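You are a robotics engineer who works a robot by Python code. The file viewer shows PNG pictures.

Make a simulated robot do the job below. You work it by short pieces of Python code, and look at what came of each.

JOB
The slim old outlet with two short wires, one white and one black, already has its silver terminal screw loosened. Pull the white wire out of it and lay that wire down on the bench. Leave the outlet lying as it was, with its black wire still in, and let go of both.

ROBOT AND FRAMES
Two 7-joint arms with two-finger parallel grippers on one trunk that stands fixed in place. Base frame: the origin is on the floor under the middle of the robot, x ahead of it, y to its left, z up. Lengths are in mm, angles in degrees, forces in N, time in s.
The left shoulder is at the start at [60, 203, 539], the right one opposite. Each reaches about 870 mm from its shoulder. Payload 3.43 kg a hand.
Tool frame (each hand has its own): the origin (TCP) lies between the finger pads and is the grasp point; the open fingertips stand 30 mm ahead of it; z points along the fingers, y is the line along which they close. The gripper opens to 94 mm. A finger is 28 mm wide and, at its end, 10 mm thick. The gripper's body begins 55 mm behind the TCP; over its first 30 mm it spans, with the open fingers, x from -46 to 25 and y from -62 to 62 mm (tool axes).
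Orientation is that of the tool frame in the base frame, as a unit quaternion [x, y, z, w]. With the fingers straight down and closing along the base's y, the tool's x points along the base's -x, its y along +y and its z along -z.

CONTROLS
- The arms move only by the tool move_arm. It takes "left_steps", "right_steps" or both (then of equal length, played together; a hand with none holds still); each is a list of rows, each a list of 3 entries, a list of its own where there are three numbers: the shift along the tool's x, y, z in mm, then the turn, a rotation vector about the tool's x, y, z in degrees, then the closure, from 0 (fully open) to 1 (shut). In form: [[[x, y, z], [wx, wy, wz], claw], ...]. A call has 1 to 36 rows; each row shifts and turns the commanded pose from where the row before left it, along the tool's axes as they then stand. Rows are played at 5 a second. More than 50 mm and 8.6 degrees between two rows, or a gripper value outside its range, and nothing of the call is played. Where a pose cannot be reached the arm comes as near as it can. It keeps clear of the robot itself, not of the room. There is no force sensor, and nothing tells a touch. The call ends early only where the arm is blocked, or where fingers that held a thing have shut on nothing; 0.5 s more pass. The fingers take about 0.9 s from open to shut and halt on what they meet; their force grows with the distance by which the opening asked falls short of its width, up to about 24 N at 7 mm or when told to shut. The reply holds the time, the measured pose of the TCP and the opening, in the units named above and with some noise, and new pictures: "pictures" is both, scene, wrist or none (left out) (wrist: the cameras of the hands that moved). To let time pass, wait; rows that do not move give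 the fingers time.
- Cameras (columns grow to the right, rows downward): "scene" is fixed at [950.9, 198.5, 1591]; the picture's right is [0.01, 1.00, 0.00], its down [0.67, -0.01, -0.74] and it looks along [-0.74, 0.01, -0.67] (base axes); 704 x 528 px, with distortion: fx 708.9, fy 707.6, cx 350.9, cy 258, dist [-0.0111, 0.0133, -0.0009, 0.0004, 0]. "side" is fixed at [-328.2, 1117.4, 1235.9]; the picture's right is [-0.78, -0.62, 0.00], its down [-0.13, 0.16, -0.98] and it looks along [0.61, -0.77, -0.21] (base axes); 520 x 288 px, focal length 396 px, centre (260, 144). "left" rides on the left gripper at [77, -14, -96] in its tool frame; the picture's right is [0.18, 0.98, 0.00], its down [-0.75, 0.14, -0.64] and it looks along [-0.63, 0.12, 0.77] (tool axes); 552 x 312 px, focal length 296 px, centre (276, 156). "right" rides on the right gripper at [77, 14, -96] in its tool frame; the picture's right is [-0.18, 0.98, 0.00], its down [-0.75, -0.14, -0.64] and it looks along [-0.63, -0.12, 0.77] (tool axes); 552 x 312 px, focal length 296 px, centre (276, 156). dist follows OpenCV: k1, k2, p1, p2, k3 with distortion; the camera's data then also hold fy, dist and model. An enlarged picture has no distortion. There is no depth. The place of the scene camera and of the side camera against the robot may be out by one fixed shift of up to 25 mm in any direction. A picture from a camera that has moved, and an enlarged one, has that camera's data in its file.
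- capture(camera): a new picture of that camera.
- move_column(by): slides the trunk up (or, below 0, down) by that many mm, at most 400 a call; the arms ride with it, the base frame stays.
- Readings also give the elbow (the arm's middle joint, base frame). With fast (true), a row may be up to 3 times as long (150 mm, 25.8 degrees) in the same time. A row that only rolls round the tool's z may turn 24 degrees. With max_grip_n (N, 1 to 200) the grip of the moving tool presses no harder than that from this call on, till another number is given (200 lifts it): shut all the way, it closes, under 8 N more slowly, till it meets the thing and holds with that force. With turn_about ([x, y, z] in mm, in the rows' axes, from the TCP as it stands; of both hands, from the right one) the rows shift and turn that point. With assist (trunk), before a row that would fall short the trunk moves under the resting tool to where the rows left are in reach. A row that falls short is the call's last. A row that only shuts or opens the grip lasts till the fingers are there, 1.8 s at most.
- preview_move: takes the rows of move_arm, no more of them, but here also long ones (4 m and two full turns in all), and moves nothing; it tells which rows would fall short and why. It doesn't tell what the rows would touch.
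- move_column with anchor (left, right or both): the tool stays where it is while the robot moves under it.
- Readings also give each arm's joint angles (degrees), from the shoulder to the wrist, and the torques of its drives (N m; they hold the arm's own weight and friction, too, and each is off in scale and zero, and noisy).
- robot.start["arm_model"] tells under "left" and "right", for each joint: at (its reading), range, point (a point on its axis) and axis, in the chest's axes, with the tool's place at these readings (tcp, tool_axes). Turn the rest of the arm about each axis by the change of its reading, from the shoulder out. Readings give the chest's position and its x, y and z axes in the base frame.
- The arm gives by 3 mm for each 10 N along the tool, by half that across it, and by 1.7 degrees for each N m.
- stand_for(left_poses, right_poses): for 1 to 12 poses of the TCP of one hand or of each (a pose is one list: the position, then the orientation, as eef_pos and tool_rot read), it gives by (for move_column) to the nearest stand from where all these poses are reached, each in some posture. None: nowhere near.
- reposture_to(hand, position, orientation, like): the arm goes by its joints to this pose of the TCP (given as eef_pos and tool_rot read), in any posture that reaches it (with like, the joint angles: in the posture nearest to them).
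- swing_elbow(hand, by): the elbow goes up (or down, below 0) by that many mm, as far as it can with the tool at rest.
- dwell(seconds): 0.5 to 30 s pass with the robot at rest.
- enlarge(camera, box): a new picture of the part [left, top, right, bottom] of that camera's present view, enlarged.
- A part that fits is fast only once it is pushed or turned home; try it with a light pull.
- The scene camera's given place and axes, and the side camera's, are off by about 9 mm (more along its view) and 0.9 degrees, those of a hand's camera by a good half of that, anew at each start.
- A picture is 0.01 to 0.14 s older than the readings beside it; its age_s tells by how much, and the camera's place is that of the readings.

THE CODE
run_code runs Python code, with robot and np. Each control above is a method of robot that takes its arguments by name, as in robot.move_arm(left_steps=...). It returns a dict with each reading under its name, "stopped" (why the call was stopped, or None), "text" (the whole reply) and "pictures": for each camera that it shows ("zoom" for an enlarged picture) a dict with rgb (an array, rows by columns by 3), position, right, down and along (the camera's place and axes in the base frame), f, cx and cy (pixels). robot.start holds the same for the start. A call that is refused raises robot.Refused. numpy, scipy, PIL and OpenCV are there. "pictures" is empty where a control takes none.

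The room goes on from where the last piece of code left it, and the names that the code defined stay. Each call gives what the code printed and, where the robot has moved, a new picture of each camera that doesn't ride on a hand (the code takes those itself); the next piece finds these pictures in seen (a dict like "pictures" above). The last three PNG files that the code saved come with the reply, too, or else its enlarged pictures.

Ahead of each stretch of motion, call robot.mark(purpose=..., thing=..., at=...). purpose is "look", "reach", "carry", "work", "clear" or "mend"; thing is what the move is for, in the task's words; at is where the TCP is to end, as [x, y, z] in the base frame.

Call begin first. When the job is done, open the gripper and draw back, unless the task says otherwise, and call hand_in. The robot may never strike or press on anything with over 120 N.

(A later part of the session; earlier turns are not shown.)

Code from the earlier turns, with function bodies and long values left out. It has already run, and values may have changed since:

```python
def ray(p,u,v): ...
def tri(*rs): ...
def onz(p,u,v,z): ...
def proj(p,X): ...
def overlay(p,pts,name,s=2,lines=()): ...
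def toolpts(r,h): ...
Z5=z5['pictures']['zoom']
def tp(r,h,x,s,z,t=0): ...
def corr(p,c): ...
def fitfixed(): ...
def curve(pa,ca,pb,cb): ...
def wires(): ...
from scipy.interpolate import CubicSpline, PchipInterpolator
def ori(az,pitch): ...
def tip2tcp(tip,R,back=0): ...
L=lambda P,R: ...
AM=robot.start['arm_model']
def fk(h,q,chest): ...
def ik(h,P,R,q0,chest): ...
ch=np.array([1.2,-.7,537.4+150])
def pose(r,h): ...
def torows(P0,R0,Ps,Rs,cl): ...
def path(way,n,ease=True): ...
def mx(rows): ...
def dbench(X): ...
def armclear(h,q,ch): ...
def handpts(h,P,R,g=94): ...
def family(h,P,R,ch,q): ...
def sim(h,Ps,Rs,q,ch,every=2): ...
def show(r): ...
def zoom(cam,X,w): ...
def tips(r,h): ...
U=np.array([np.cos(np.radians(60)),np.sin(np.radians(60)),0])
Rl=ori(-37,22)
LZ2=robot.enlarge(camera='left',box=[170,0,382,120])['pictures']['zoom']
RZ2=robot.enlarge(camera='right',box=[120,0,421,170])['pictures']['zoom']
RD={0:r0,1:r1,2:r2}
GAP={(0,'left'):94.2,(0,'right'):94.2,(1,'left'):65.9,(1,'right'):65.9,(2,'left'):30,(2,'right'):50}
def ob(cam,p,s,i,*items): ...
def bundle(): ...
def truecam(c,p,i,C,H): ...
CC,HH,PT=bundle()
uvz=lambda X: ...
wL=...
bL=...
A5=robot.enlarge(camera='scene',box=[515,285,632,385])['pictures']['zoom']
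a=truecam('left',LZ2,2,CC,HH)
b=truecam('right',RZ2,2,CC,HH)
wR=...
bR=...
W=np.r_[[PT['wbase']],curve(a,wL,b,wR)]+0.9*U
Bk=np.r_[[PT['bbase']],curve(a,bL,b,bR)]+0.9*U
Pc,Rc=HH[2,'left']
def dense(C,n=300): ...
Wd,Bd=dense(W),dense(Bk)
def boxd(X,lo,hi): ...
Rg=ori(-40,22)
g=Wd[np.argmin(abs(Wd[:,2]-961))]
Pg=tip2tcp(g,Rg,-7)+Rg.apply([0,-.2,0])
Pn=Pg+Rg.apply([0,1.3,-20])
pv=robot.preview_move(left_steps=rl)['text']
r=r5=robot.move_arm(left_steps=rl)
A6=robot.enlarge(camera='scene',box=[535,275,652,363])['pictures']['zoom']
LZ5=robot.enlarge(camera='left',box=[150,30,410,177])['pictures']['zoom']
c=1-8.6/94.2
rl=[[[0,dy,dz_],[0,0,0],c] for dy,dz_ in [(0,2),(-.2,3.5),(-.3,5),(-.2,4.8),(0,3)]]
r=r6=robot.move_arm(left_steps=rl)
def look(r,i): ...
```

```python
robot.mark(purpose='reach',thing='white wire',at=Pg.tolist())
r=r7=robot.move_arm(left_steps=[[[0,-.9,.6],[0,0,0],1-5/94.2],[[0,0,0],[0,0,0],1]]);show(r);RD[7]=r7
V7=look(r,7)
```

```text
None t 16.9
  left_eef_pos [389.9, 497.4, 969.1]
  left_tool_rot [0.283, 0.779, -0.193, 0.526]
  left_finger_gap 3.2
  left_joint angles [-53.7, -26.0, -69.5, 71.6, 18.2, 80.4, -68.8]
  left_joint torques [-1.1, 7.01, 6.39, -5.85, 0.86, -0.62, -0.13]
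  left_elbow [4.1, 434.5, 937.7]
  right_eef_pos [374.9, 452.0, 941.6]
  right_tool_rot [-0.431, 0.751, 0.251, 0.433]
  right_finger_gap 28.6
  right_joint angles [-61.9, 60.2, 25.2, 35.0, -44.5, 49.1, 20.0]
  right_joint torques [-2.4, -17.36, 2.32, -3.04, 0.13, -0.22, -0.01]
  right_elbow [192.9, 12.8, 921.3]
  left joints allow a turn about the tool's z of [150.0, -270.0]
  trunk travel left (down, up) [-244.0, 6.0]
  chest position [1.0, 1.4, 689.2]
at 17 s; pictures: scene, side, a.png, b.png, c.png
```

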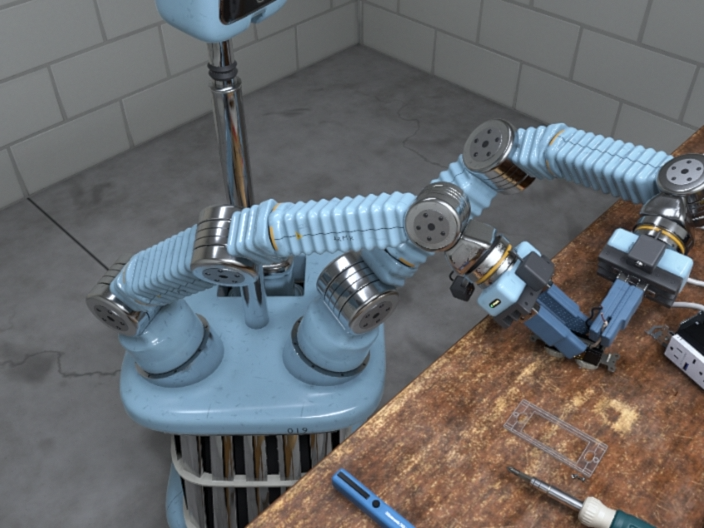

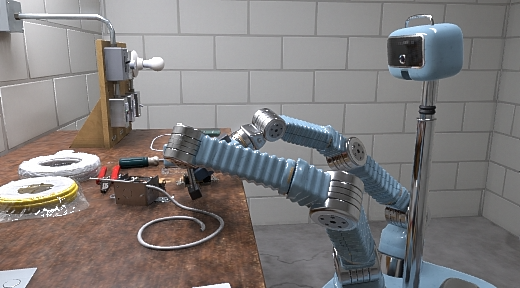

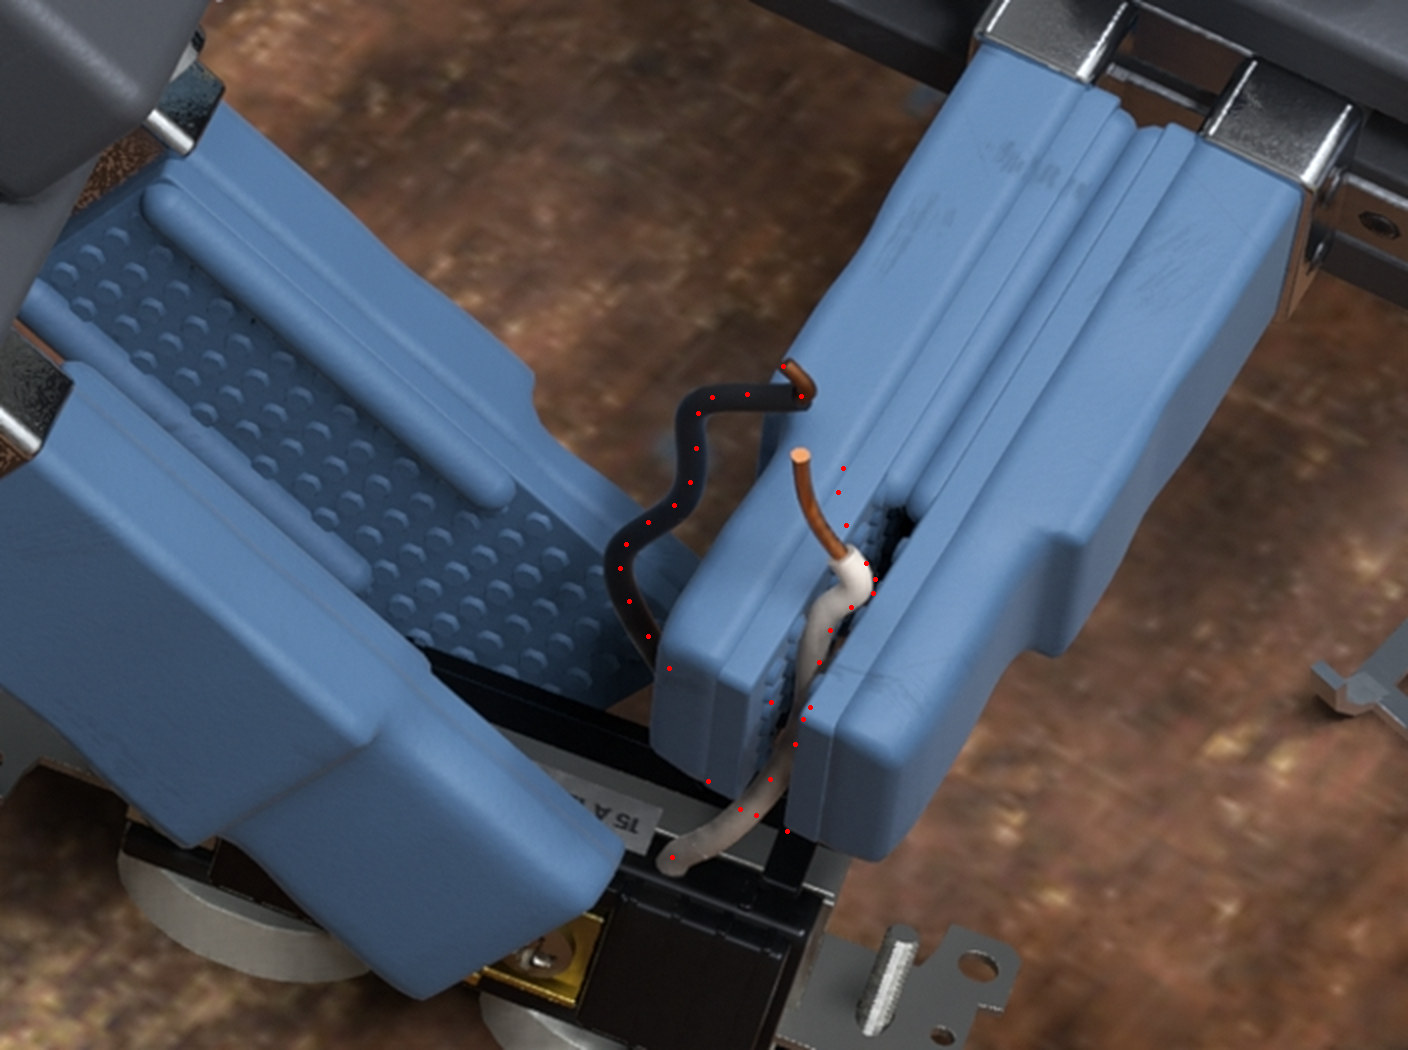

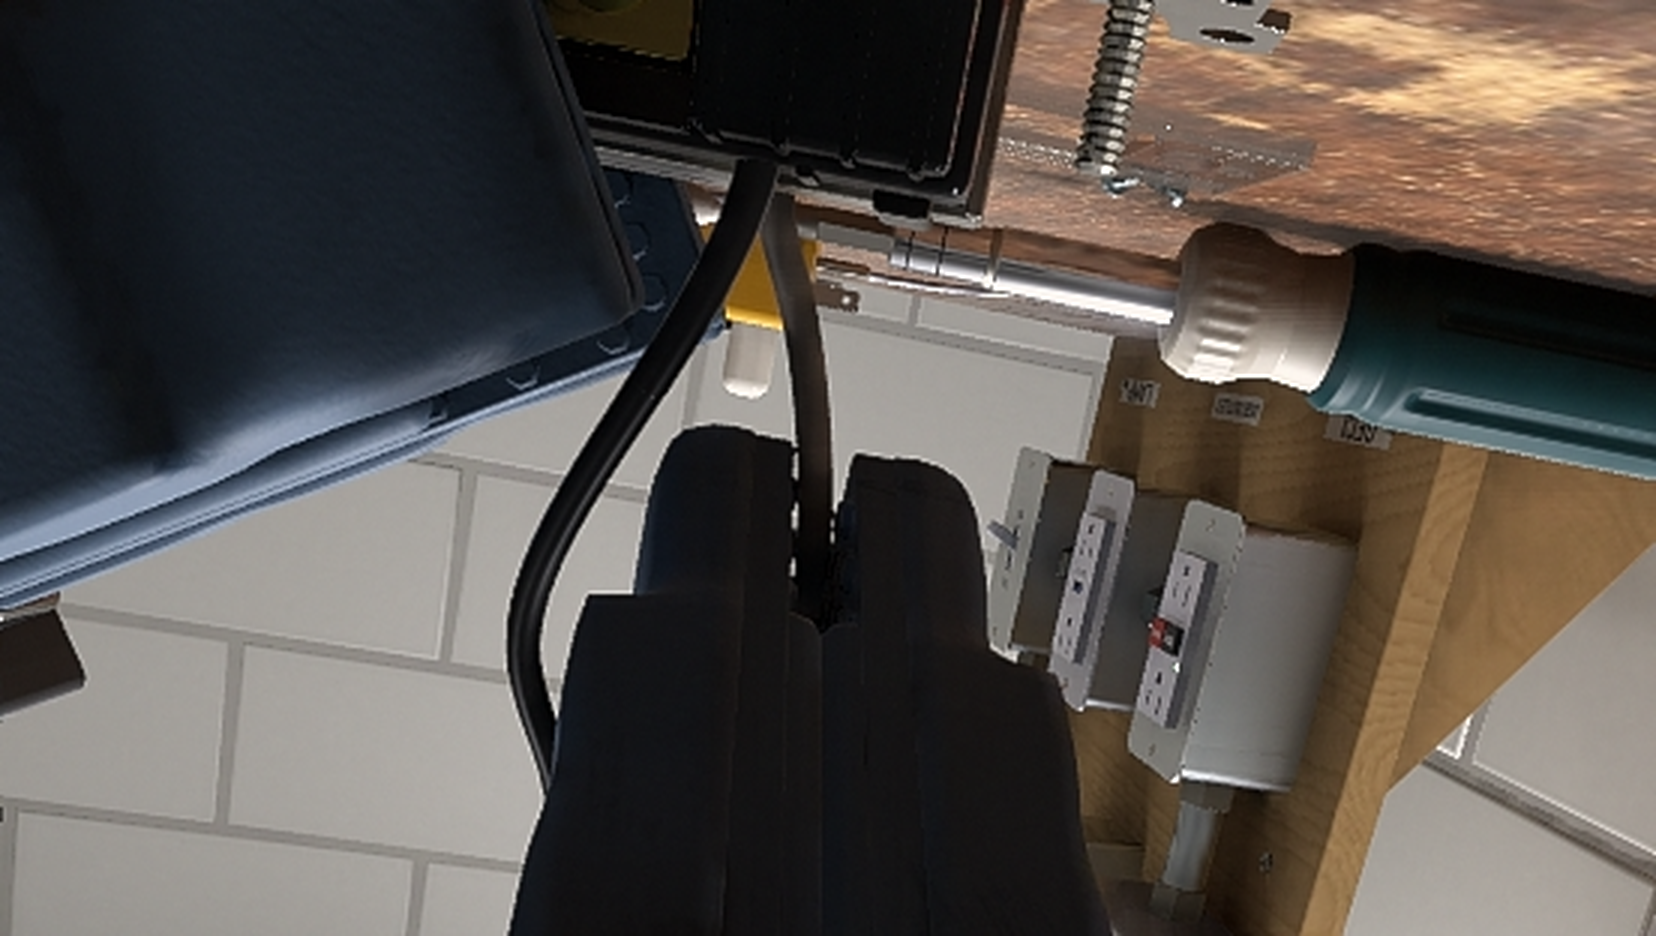

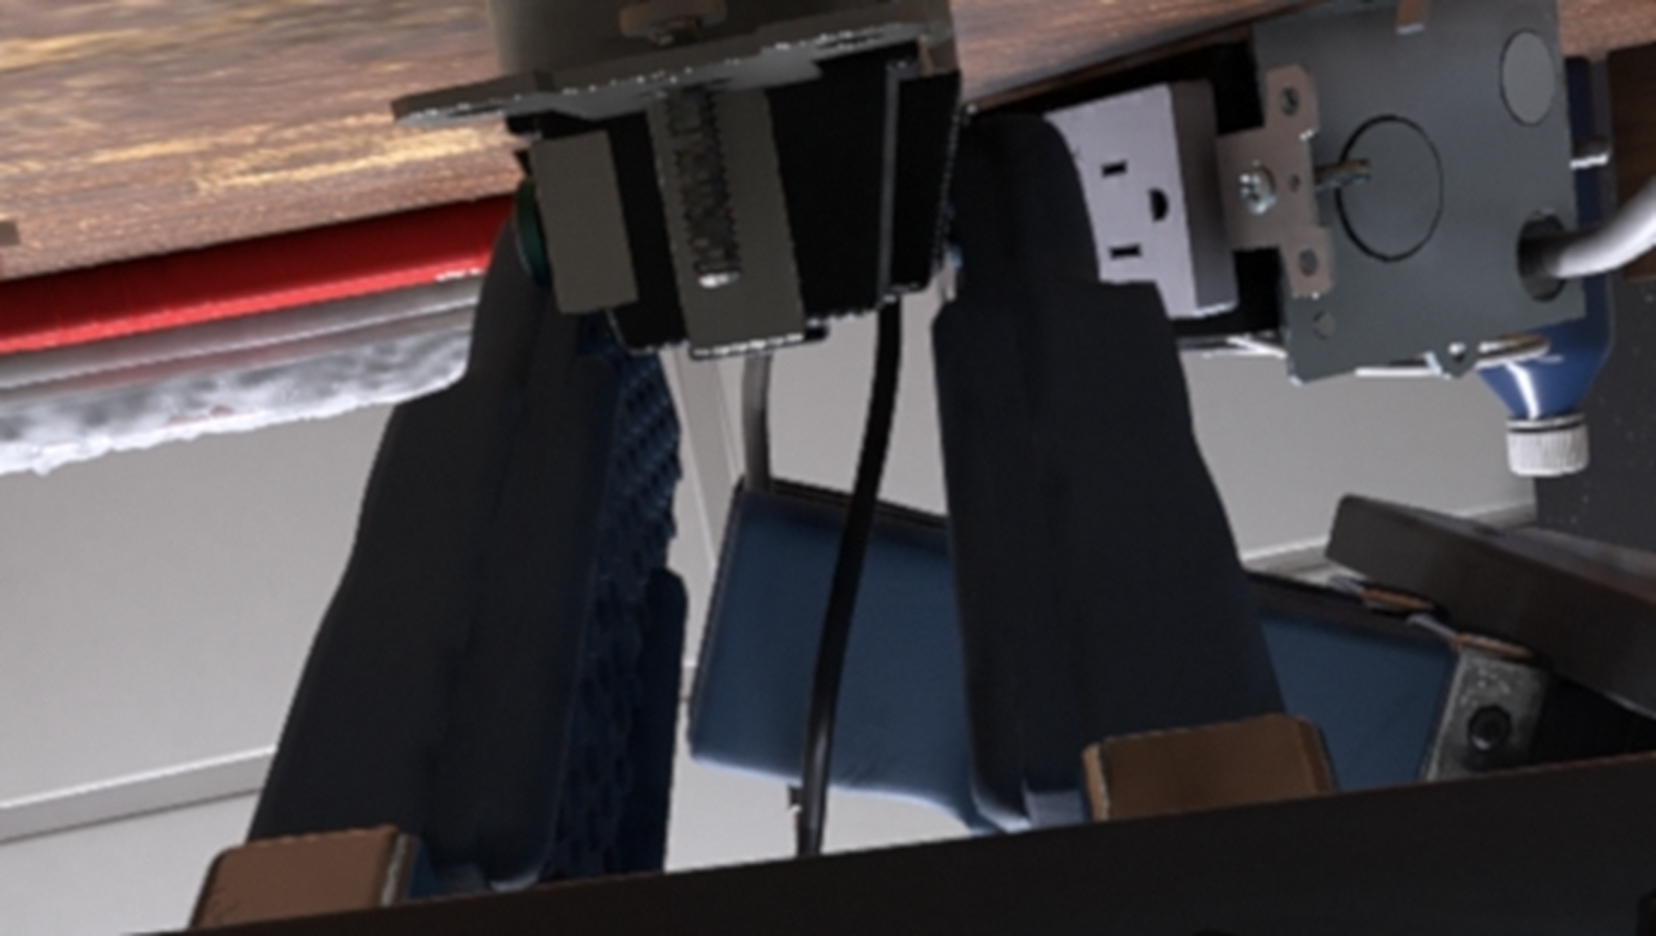

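```python
up=Rg.inv().apply([0,0,1.])
rl=[[(up*d).tolist(),[0,0,0],1] for d in [1,1.5,2,2.5,2.5,2.5,2.5,2,1.5]]
robot.mark(purpose='work',thing='white wire',at=(Pg+[0,0,18]).tolist())
r=r8=robot.move_arm(left_steps=rl);show(r);RD[8]=r8
V8=look(r,8)
```

```text
None t 19.0
  left_eef_pos [389.3, 498.2, 989.3]
  left_tool_rot [0.284, 0.778, -0.192, 0.526]
  left_finger_gap 2.9
  left_joint angles [-56.0, -24.6, -70.6, 67.2, 18.5, 82.9, -67.0]
  left_joint torques [-1.17, 7.49, 7.12, -5.85, 0.97, -0.28, -0.01]
  left_elbow [16.0, 431.7, 942.1]
  right_eef_pos [374.9, 452.1, 941.6]
  right_tool_rot [-0.432, 0.75, 0.252, 0.433]
  right_finger_gap 28.6
  right_joint angles [-61.9, 60.1, 25.2, 35.1, -44.5, 49.0, 20.1]
  right_joint torques [-2.63, -17.45, 2.16, -3.1, 0.0, -0.13, 0.1]
  right_elbow [195.0, 18.5, 923.3]
  left joints allow a turn about the tool's z of [150.0, -260.0]
  trunk travel left (down, up) [-244.0, 6.0]
  chest position [1.0, 1.5, 689.1]
at 19 s; pictures: scene, side, a.png, b.png, c.png
```

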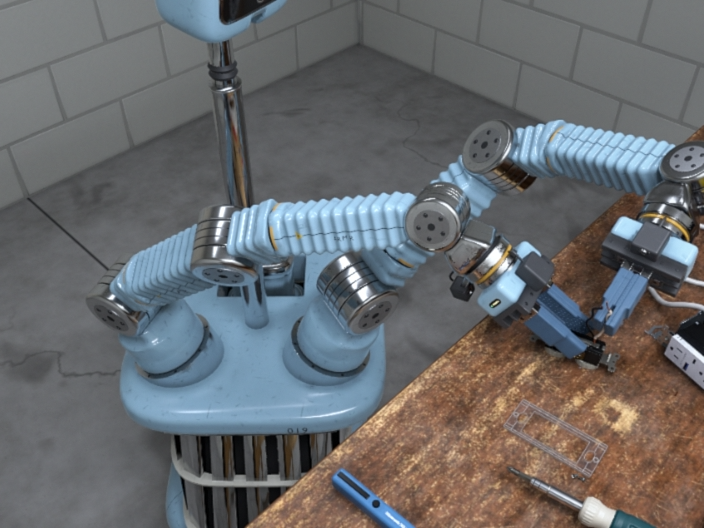

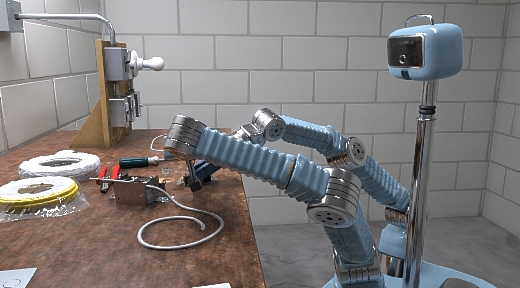

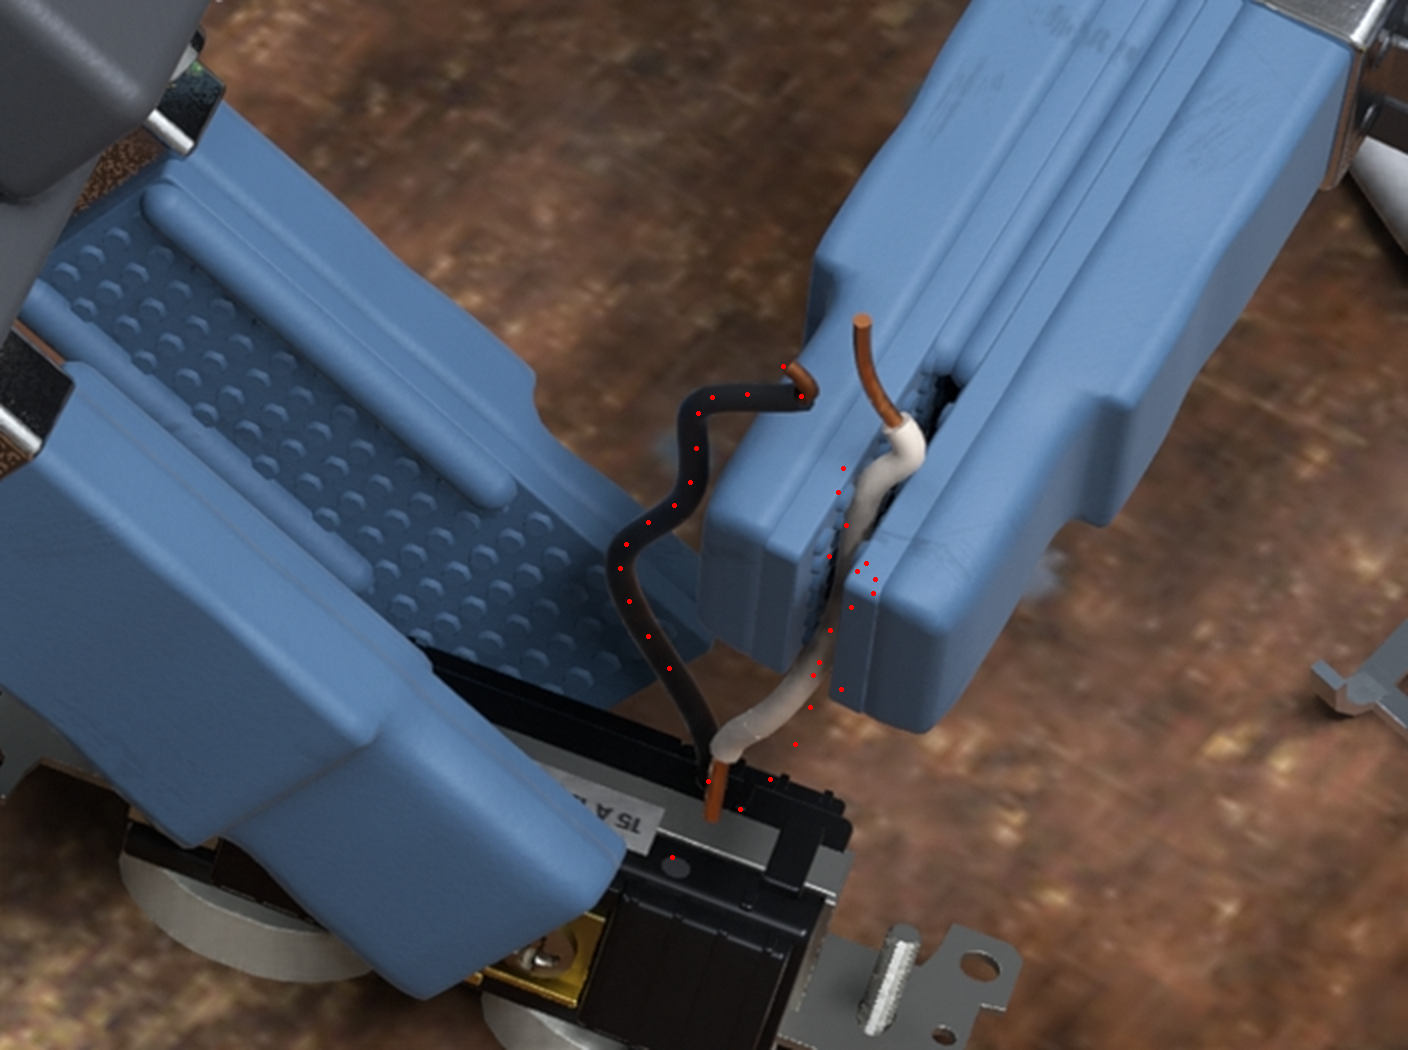

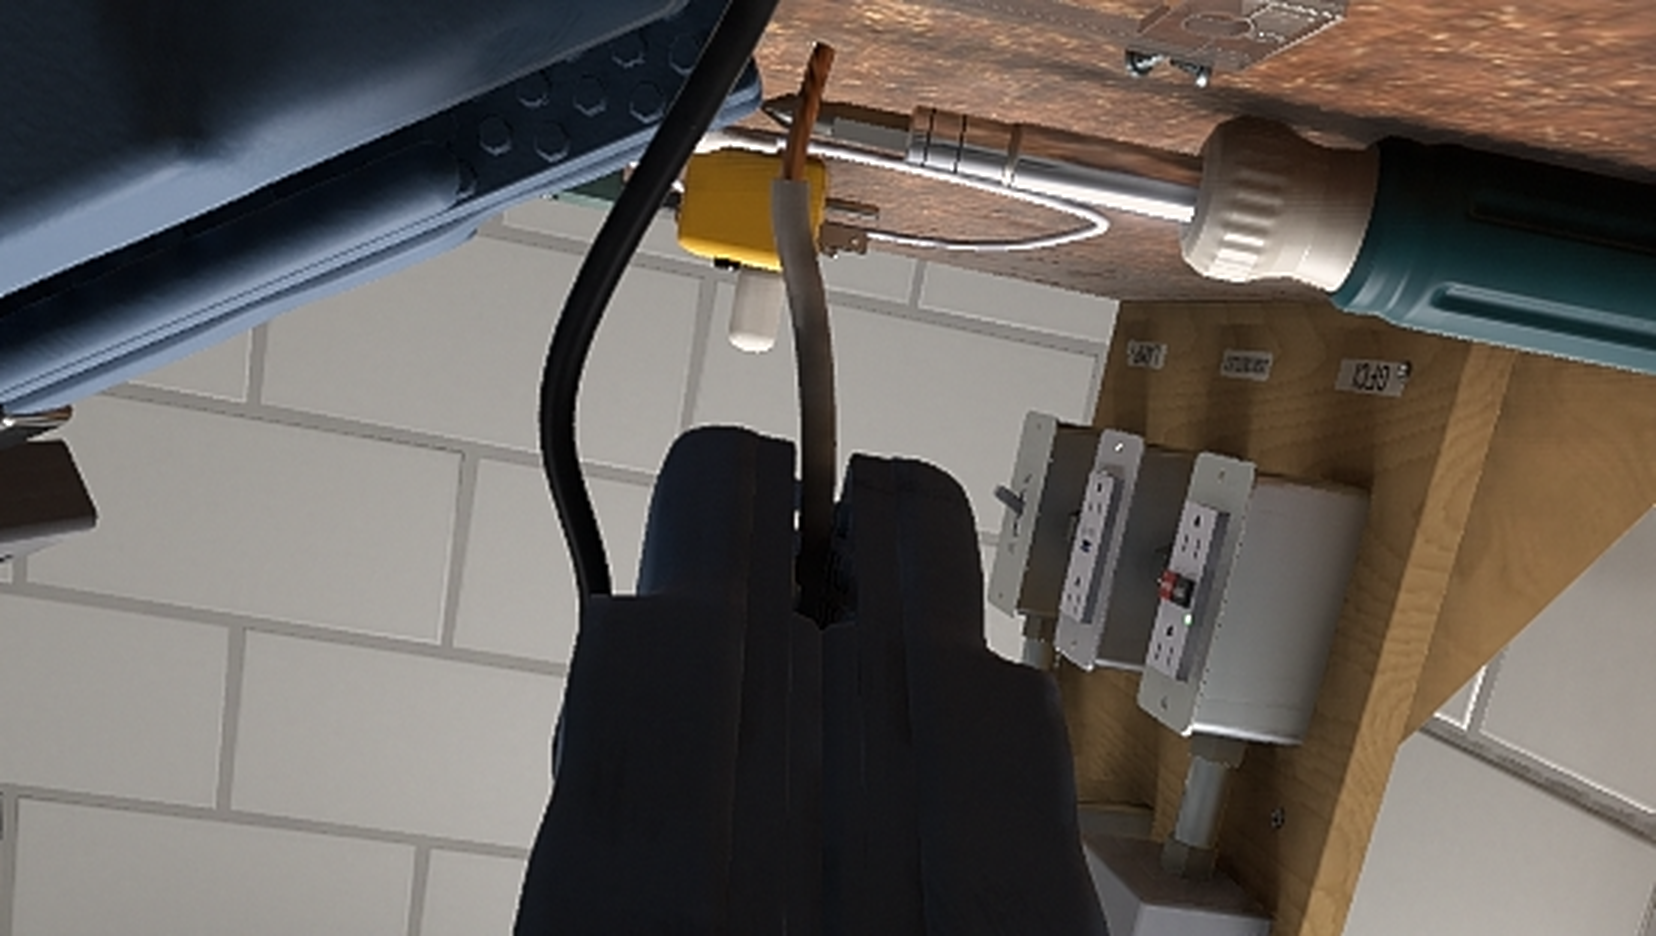

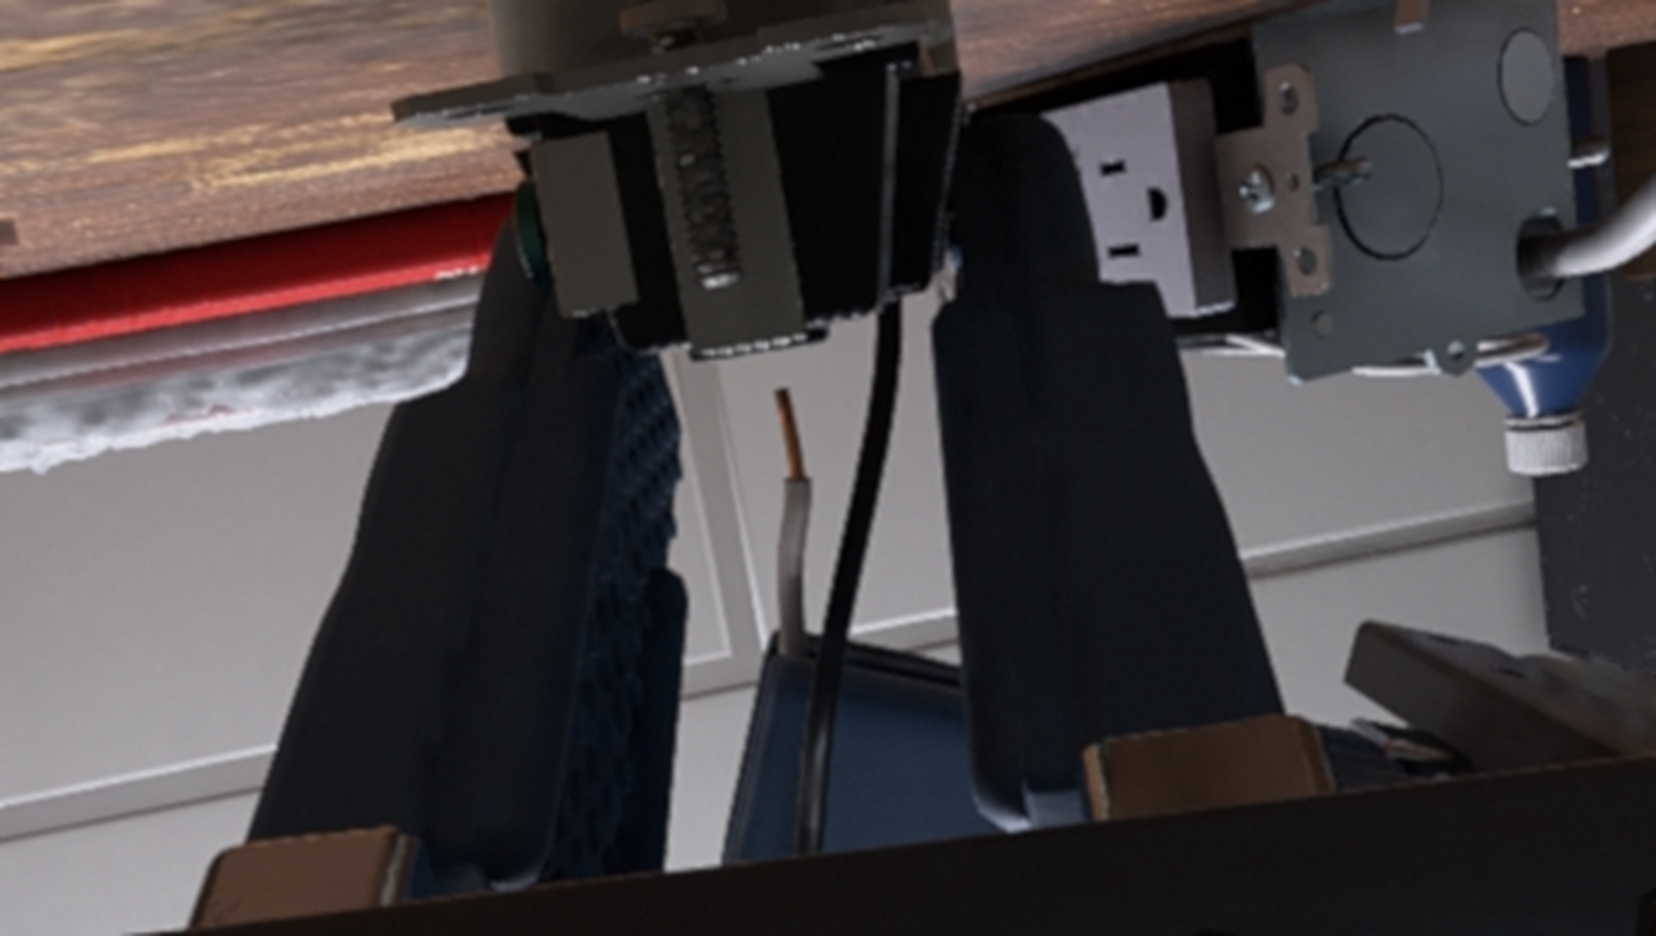

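```python
a=corr(V8[0],CC['scene']);b=truecam('left',V8[1],8,CC,HH);c=truecam('right',V8[2],8,CC,HH)
P8,R8=pose(r8,'left')
E,e=tri(ray(a,712/2,819/2),ray(b,823/3,47/3),ray(c,782/3,390/3));print(E,e,R8.inv().apply(E-P8))
E2,e=tri(ray(a,722/2,757/2),ray(b,791/3,182/3),ray(c,797/3,481/3));print(E2,e,R8.inv().apply(E2-P8))
K,e=tri(ray(a,786/2,672/2),ray(b,793/3,441/3),ray(c,771/3,645/3));print(K,e,R8.inv().apply(K-P8))
Et=R8.inv().apply(E-K)+[14,-2.4,30];print('end in tool',Et,'pitch for touch',90+np.degrees(np.arctan2(Et[2]+.8-30,Et[0]+14)))
Uh=U
for az,spot in [(-45,[295,520]),(-60,[295,520]),(-60,[290,535])]:
    Rp=ori(az,98);Pp=tip2tcp(spot+[903],Rp)
    way=[(P8,Rg),(P8+18*U+Rg.apply([0,0,-6]),Rg),(np.array([345,530,990.]),ori((az-40)/2,58)),(Pp+[0,0,14],Rp)]
    LP=path(way,18);print(az,spot)
    q=sim('left',*LP,np.array(r8['left_joint angles']),ch,3)
    rl=torows(P8,Rg,list(LP[0])+[Pp],LP[1]+[Rp],1);print(mx(rl),robot.preview_move(left_steps=rl)['text'])
```

```text
[398.6 481.4 936.4] [0.6072175888174806, 0.7811192915049512, 0.6720853128672596] [42.4 -6.9 36.4]
[398.2 480.6 945.6] [0.8316872962089611, 0.8568250208766249, 0.737040563108485] [33.8 -7.7 33.1]
[404.2 480.7 963.7] [0.2384650873238745, 1.094291746347345, 1.2721079870378187] [15.4 -3.8 30.5]
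end in tool [41.  -5.5 35.8] pitch for touch 96.8556925129957
-45 [295, 520]
0 [392.7 511.2 990.9] [-63.3 -25.2 -76.8  61.9  16.8  85.4 -66.1] 0.0 [ 29.5 441.2 935.5] arm 109 hand 29
3 [388.3 523.8 991.4] [-75.4 -23.2 -86.5  50.4   9.   95.6 -63.4] 0.0 [ 61.8 440.1 938.5] arm 110 hand 50
6 [363.4 529.1 990.8] [-88.9 -20.6 -96.   38.3  -3.9 110.3 -62.7] 0.0 [ 93.8 429.2 946.3] arm 114 hand 59
9 [337.8 529.8 988.4] [ -98.8   -9.5 -125.9   40.6   -0.1  115.   -75. ] 10.7 [101.1 385.  978.4] arm 156 hand 55
12 [318.1 526.2 973.5] [-116.7   -3.8 -147.    47.3  -10.8  115.   -81.6] 7.7 [101.6 355.1 995.1] arm 181 hand 41
15 [303.6 520.3 955.1] [-119.5   -0.6 -146.3   55.8  -22.9  113.4  -82.3] 0.0 [  94.1  337.9 1004. ] arm 196 hand 24
17 [298.  517.  946.7] [-119.6    1.7 -146.1   61.4  -26.6  111.2  -82. ] 0.0 [  87.6  327.1 1009.1] arm 202 hand 15
(np.float64(14.0), np.float64(5.77085812125803)) left hand would fall short: row 9, 10 (row 9: joint 6 at its end (1 is at the shoulder); short by 3.0 mm and 2.0 degrees; another posture of the arm reaches the last pose; with assist the robot looks for a place from which the rows are in reach)
-60 [295, 520]
0 [392.8 511.6 990.9] [-63.5 -25.3 -76.9  61.7  16.7  85.5 -66. ] 0.0 [ 29.9 441.5 935.3] arm 109 hand 29
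3 [388.2 523.8 991.4] [-78.6 -24.1 -87.7  48.3   7.8  97.6 -63.9] 0.0 [ 68.3 444.1 934.4] arm 103 hand 50
6 [363.5 529.1 990.8] [ -97.4  -20.8 -106.8   33.2   -0.6  115.   -67.7] 1.7 [111.6 429.3 943.2] arm 103 hand 59
9 [337.8 529.7 988.4] [ -94.4   -9.7 -120.8   43.1   -0.1  115.   -82.3] 22.2 [ 97.  386.  978.3] arm 157 hand 55
12 [317.8 526.  973.6] [-116.2   -3.6 -147.    48.3  -10.3  115.   -93.3] 12.3 [100.6 354.3 995.7] arm 182 hand 41
15 [303.  519.8 955.1] [-118.7    0.5 -146.6   57.1  -21.9  111.9  -96.7] 0.0 [  90.6  333.3 1006.3] arm 201 hand 24
17 [297.1 516.4 946.7] [-118.6    3.7 -146.8   63.6  -25.   108.2  -97.7] 0.0 [  81.4  318.  1012.9] arm 208 hand 15
(np.float64(14.000000000000117), np.float64(5.939475417478205)) left hand would fall short: row 8, 9, 10 (row 8: joint 6 at its end (1 is at the shoulder); short by 7.0 mm and 5.0 degrees; another posture of the arm reaches the last pose; with assist the robot looks for a place from which the rows are in reach)
-60 [290, 535]
0 [392.8 511.6 990.9] [-63.5 -25.3 -76.9  61.7  16.7  85.5 -66. ] 0.0 [ 29.9 441.5 935.3] arm 109 hand 29
3 [388.4 523.7 991.4] [-78.6 -24.1 -87.7  48.3   7.9  97.6 -63.9] 0.0 [ 68.3 444.1 934.5] arm 103 hand 50
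6 [363.8 528.8 990.8] [ -97.5  -20.8 -106.8   33.2   -0.6  115.   -67.7] 1.6 [111.9 429.3 943.2] arm 103 hand 59
9 [337.4 530.3 988.4] [ -94.2   -9.7 -120.7   43.1   -0.1  115.   -82.4] 22.4 [ 96.8 386.1 978.2] arm 157 hand 55
12 [315.7 531.1 973.6] [-115.4   -3.8 -147.    47.9  -10.2  115.   -94.1] 13.5 [100.7 355.9 994.8] arm 181 hand 41
15 [298.9 531.4 955.1] [-117.9   -0.6 -147.    55.1  -22.4  112.4  -98.5] 0.0 [  93.4  339.2 1003.5] arm 195 hand 24
17 [292.1 531.4 946.7] [-116.9    2.5 -147.    61.4  -25.3  108.4 -100. ] 0.0 [  84.6  324.6 1010.3] arm 204 hand 15
(np.float64(14.000000000000117), np.float64(5.939475417478205)) left hand would fall short: row 8, 9, 10 (row 8: joint 6 at its end (1 is at the shoulder); short by 7.0 mm and 4.0 degrees; another posture of the arm reaches the last pose; with assist the robot looks for a place from which the rows are in reach)
at 19 s; pictures: scene, side
```

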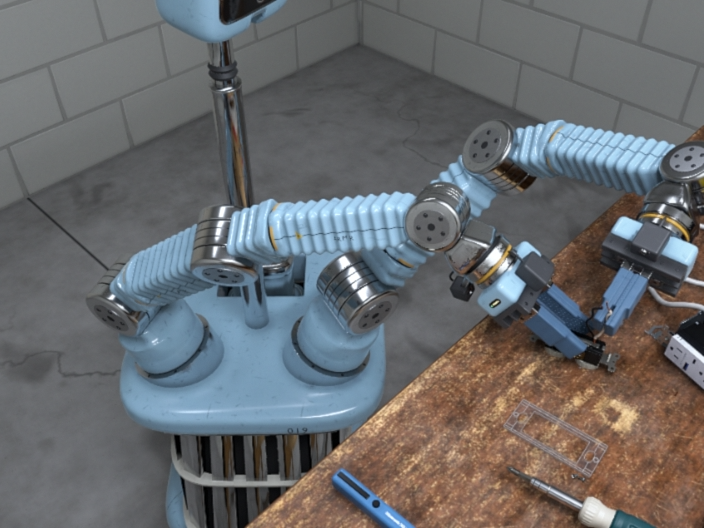

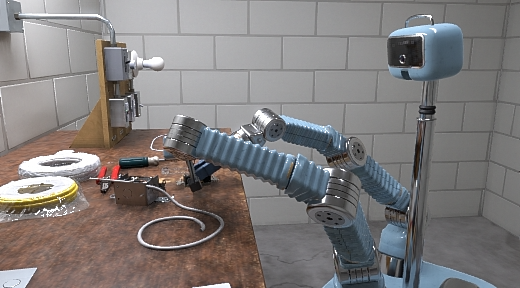

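```python
lo,hi=np.array(AM['left']['range']).T
def mkway(az,azm,spot,pitch=98):
    Rp=ori(az,pitch);Pp=tip2tcp(spot+[903],Rp)
    return [(P8,Rg),(P8+10*U+Rg.apply([0,0,-7])-[0,0,3],Rg),(np.array([345,520,982.]),ori((azm-40)/2,33)),(np.r_[0.3*np.array([345,520])+0.7*Pp[:2],962.],ori(azm,64)),(Pp+[0,0,12],Rp)],Pp,Rp
for az,azm,spot in [(-40,-30,[295,515]),(-30,-20,[295,515]),(-20,-15,[295,515]),(-30,-25,[280,510]),(-15,-15,[285,510]),(-40,-35,[275,505])]:
    way,Pp,Rp=mkway(az,azm,spot);LP=path(way,18);q=np.array(r8['left_joint angles']);Q=[q];cl=[];hc=[];we=[]
    for P,R in zip(*LP):
        q,e=ik('left',P,R,q,ch);Q.append(q);cl.append(armclear('left',q,ch));hc.append(dbench(handpts('left',P,R,3)).min());we.append((P+R.apply(Et))[2])
    Q=np.array(Q);rl=torows(P8,Rg,list(LP[0])+[Pp],LP[1]+[Rp],1)
    print(az,azm,spot,'margin',np.minimum(Q-lo,hi-Q).min(0),'step',abs(np.diff(Q,axis=0)).max().round(1),Q[-1],round(min(cl)),round(min(hc)),round(min(we)),robot.preview_move(left_steps=rl)['text'][:60])
```

```text
-40 -30 [295, 515] margin [ 67.5  58.7  71.   57.6 133.3   1.7  99.1] step 7.4 [-32.7  -2.8 -52.8  62.3 -30.7 113.3 -72.9] 110 13 911 every row is in reach
-30 -20 [295, 515] margin [ 67.4  58.7  71.3  58.4 136.    1.2 105. ] step 8.7 [-23.2  -0.8 -46.8  60.7 -28.  113.8 -65.2] 110 13 911 every row is in reach
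-20 -15 [295, 515] margin [ 67.4  58.7  71.3  57.2 138.2   0.2 105. ] step 8.8 [-18.    0.7 -44.2  59.2 -25.8 114.8 -56.9] 110 13 911 every row is in reach
-30 -25 [280, 510] margin [ 67.5  58.7  71.4  60.4 132.4   0.2 105. ] step 8.2 [-23.9  -5.  -42.6  64.4 -31.6 114.8 -62. ] 110 13 911 every row is in reach
-15 -15 [285, 510] margin [ 67.4  58.7  71.3  59.6 137.8   0.  105. ] step 30.8 [ 14.5  -1.4 -10.8  61.6 -26.2 115.  -51.1] 110 13 911 every row is in reach
-40 -35 [275, 505] margin [ 67.5  58.7  70.4  59.  128.8   0.  104.1] step 6.3 [-28.7  -8.5 -41.7  67.5 -35.2 115.  -67.9] 110 13 911 every row is in reach
at 19 s; pictures: scene, side
```

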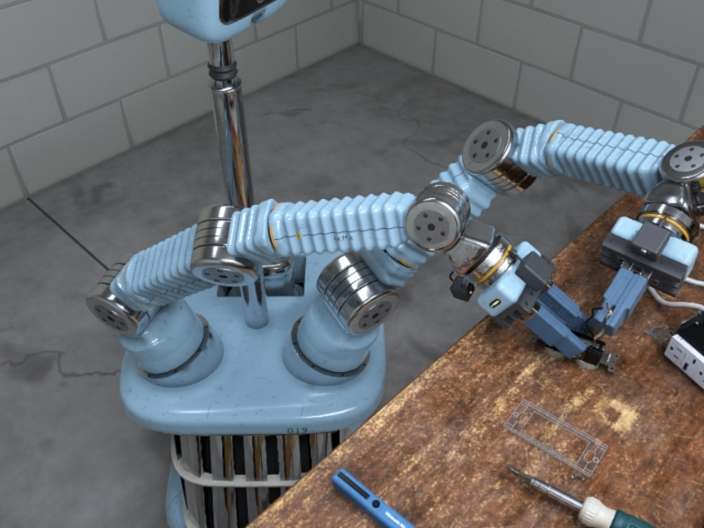

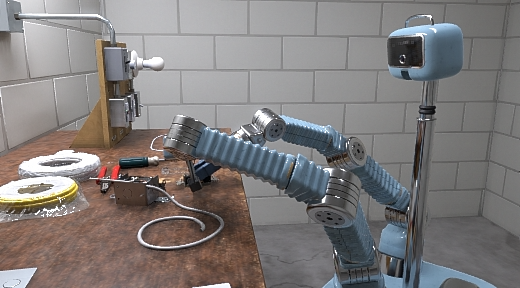

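```python
way,Pp,Rp=mkway(-45,-30,[295,517],97.5);LP=path(way,18)
Bn=Bd+0.8*U
cb=[min(boxd(R.inv().apply(Bn-P),[-14,-12.7,8],[14,12.7,30]),boxd(R.inv().apply(Bn-P),[-14,-17,-55],[14,17,8]))-1.5 for P,R in zip(*path(way,100))]
print(np.round(cb[:20],1),min(cb))
rl=torows(P8,Rg,*LP,1)
assert min(cb)>1 and 'every row' in robot.preview_move(left_steps=torows(P8,Rg,list(LP[0])+[Pp],LP[1]+[Rp],1))['text']
print(mx(rl))
robot.mark(purpose='carry',thing='white wire',at=Pp.tolist())
r=r9=robot.move_arm(left_steps=rl);show(r);RD[9]=r9;print(Pp,Rp.as_quat().round(3).tolist())
A9=zoom('scene',[290,525,915],118);B9=zoom('side',[290,525,915],87)
overlay(corr(A9,CC['scene']),tips(r,'left'),'a.png',2);overlay(corr(B9,CC['side']),tips(r,'left'),'b.png',3)
C9=robot.capture(camera='right')['pictures']['right'];overlay(truecam('right',C9,9,CC,HH),tips(r,'left'),'c.png',3)
```

```text
[ 4.6  6.4  8.2  9.6 10.9 11.8 12.6 13.4 14.1 14.2 14.2 14.2 14.3 14.9
 15.9 17.5 19.6 21.9 24.4 26.8] 4.575599241573666
(np.float64(19.74653049873446), np.float64(5.95253270683332))
None t 23.1
  left_eef_pos [297.9, 514.1, 942.8]
  left_tool_rot [0.382, 0.922, 0.025, -0.061]
  left_finger_gap 2.9
  left_joint angles [-29.2, -4.0, -47.8, 63.5, -31.4, 112.6, -76.8]
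  left_joint torques [-2.07, 0.72, 3.71, -6.61, -0.01, 0.1, 0.01]
  left_elbow [73.3, 343.3, 1004.0]
  right_eef_pos [374.8, 452.1, 941.6]
  right_tool_rot [-0.432, 0.75, 0.252, 0.433]
  right_finger_gap 28.6
  right_joint angles [-62.0, 60.2, 25.2, 35.0, -44.5, 49.1, 20.0]
  right_joint torques [-2.51, -17.08, 2.55, -3.3, 0.05, -0.13, 0.03]
  right_elbow [194.5, 17.5, 920.4]
  left joints allow a turn about the tool's z of [100.0, -250.0]
  trunk travel left (down, up) [-244.0, 6.0]
  chest position [1.1, 1.3, 689.1]
[297.8 514.2 932.7] [0.382, 0.922, 0.025, -0.06]
at 23 s; pictures: scene, side, a.png, b.png, c.png
```

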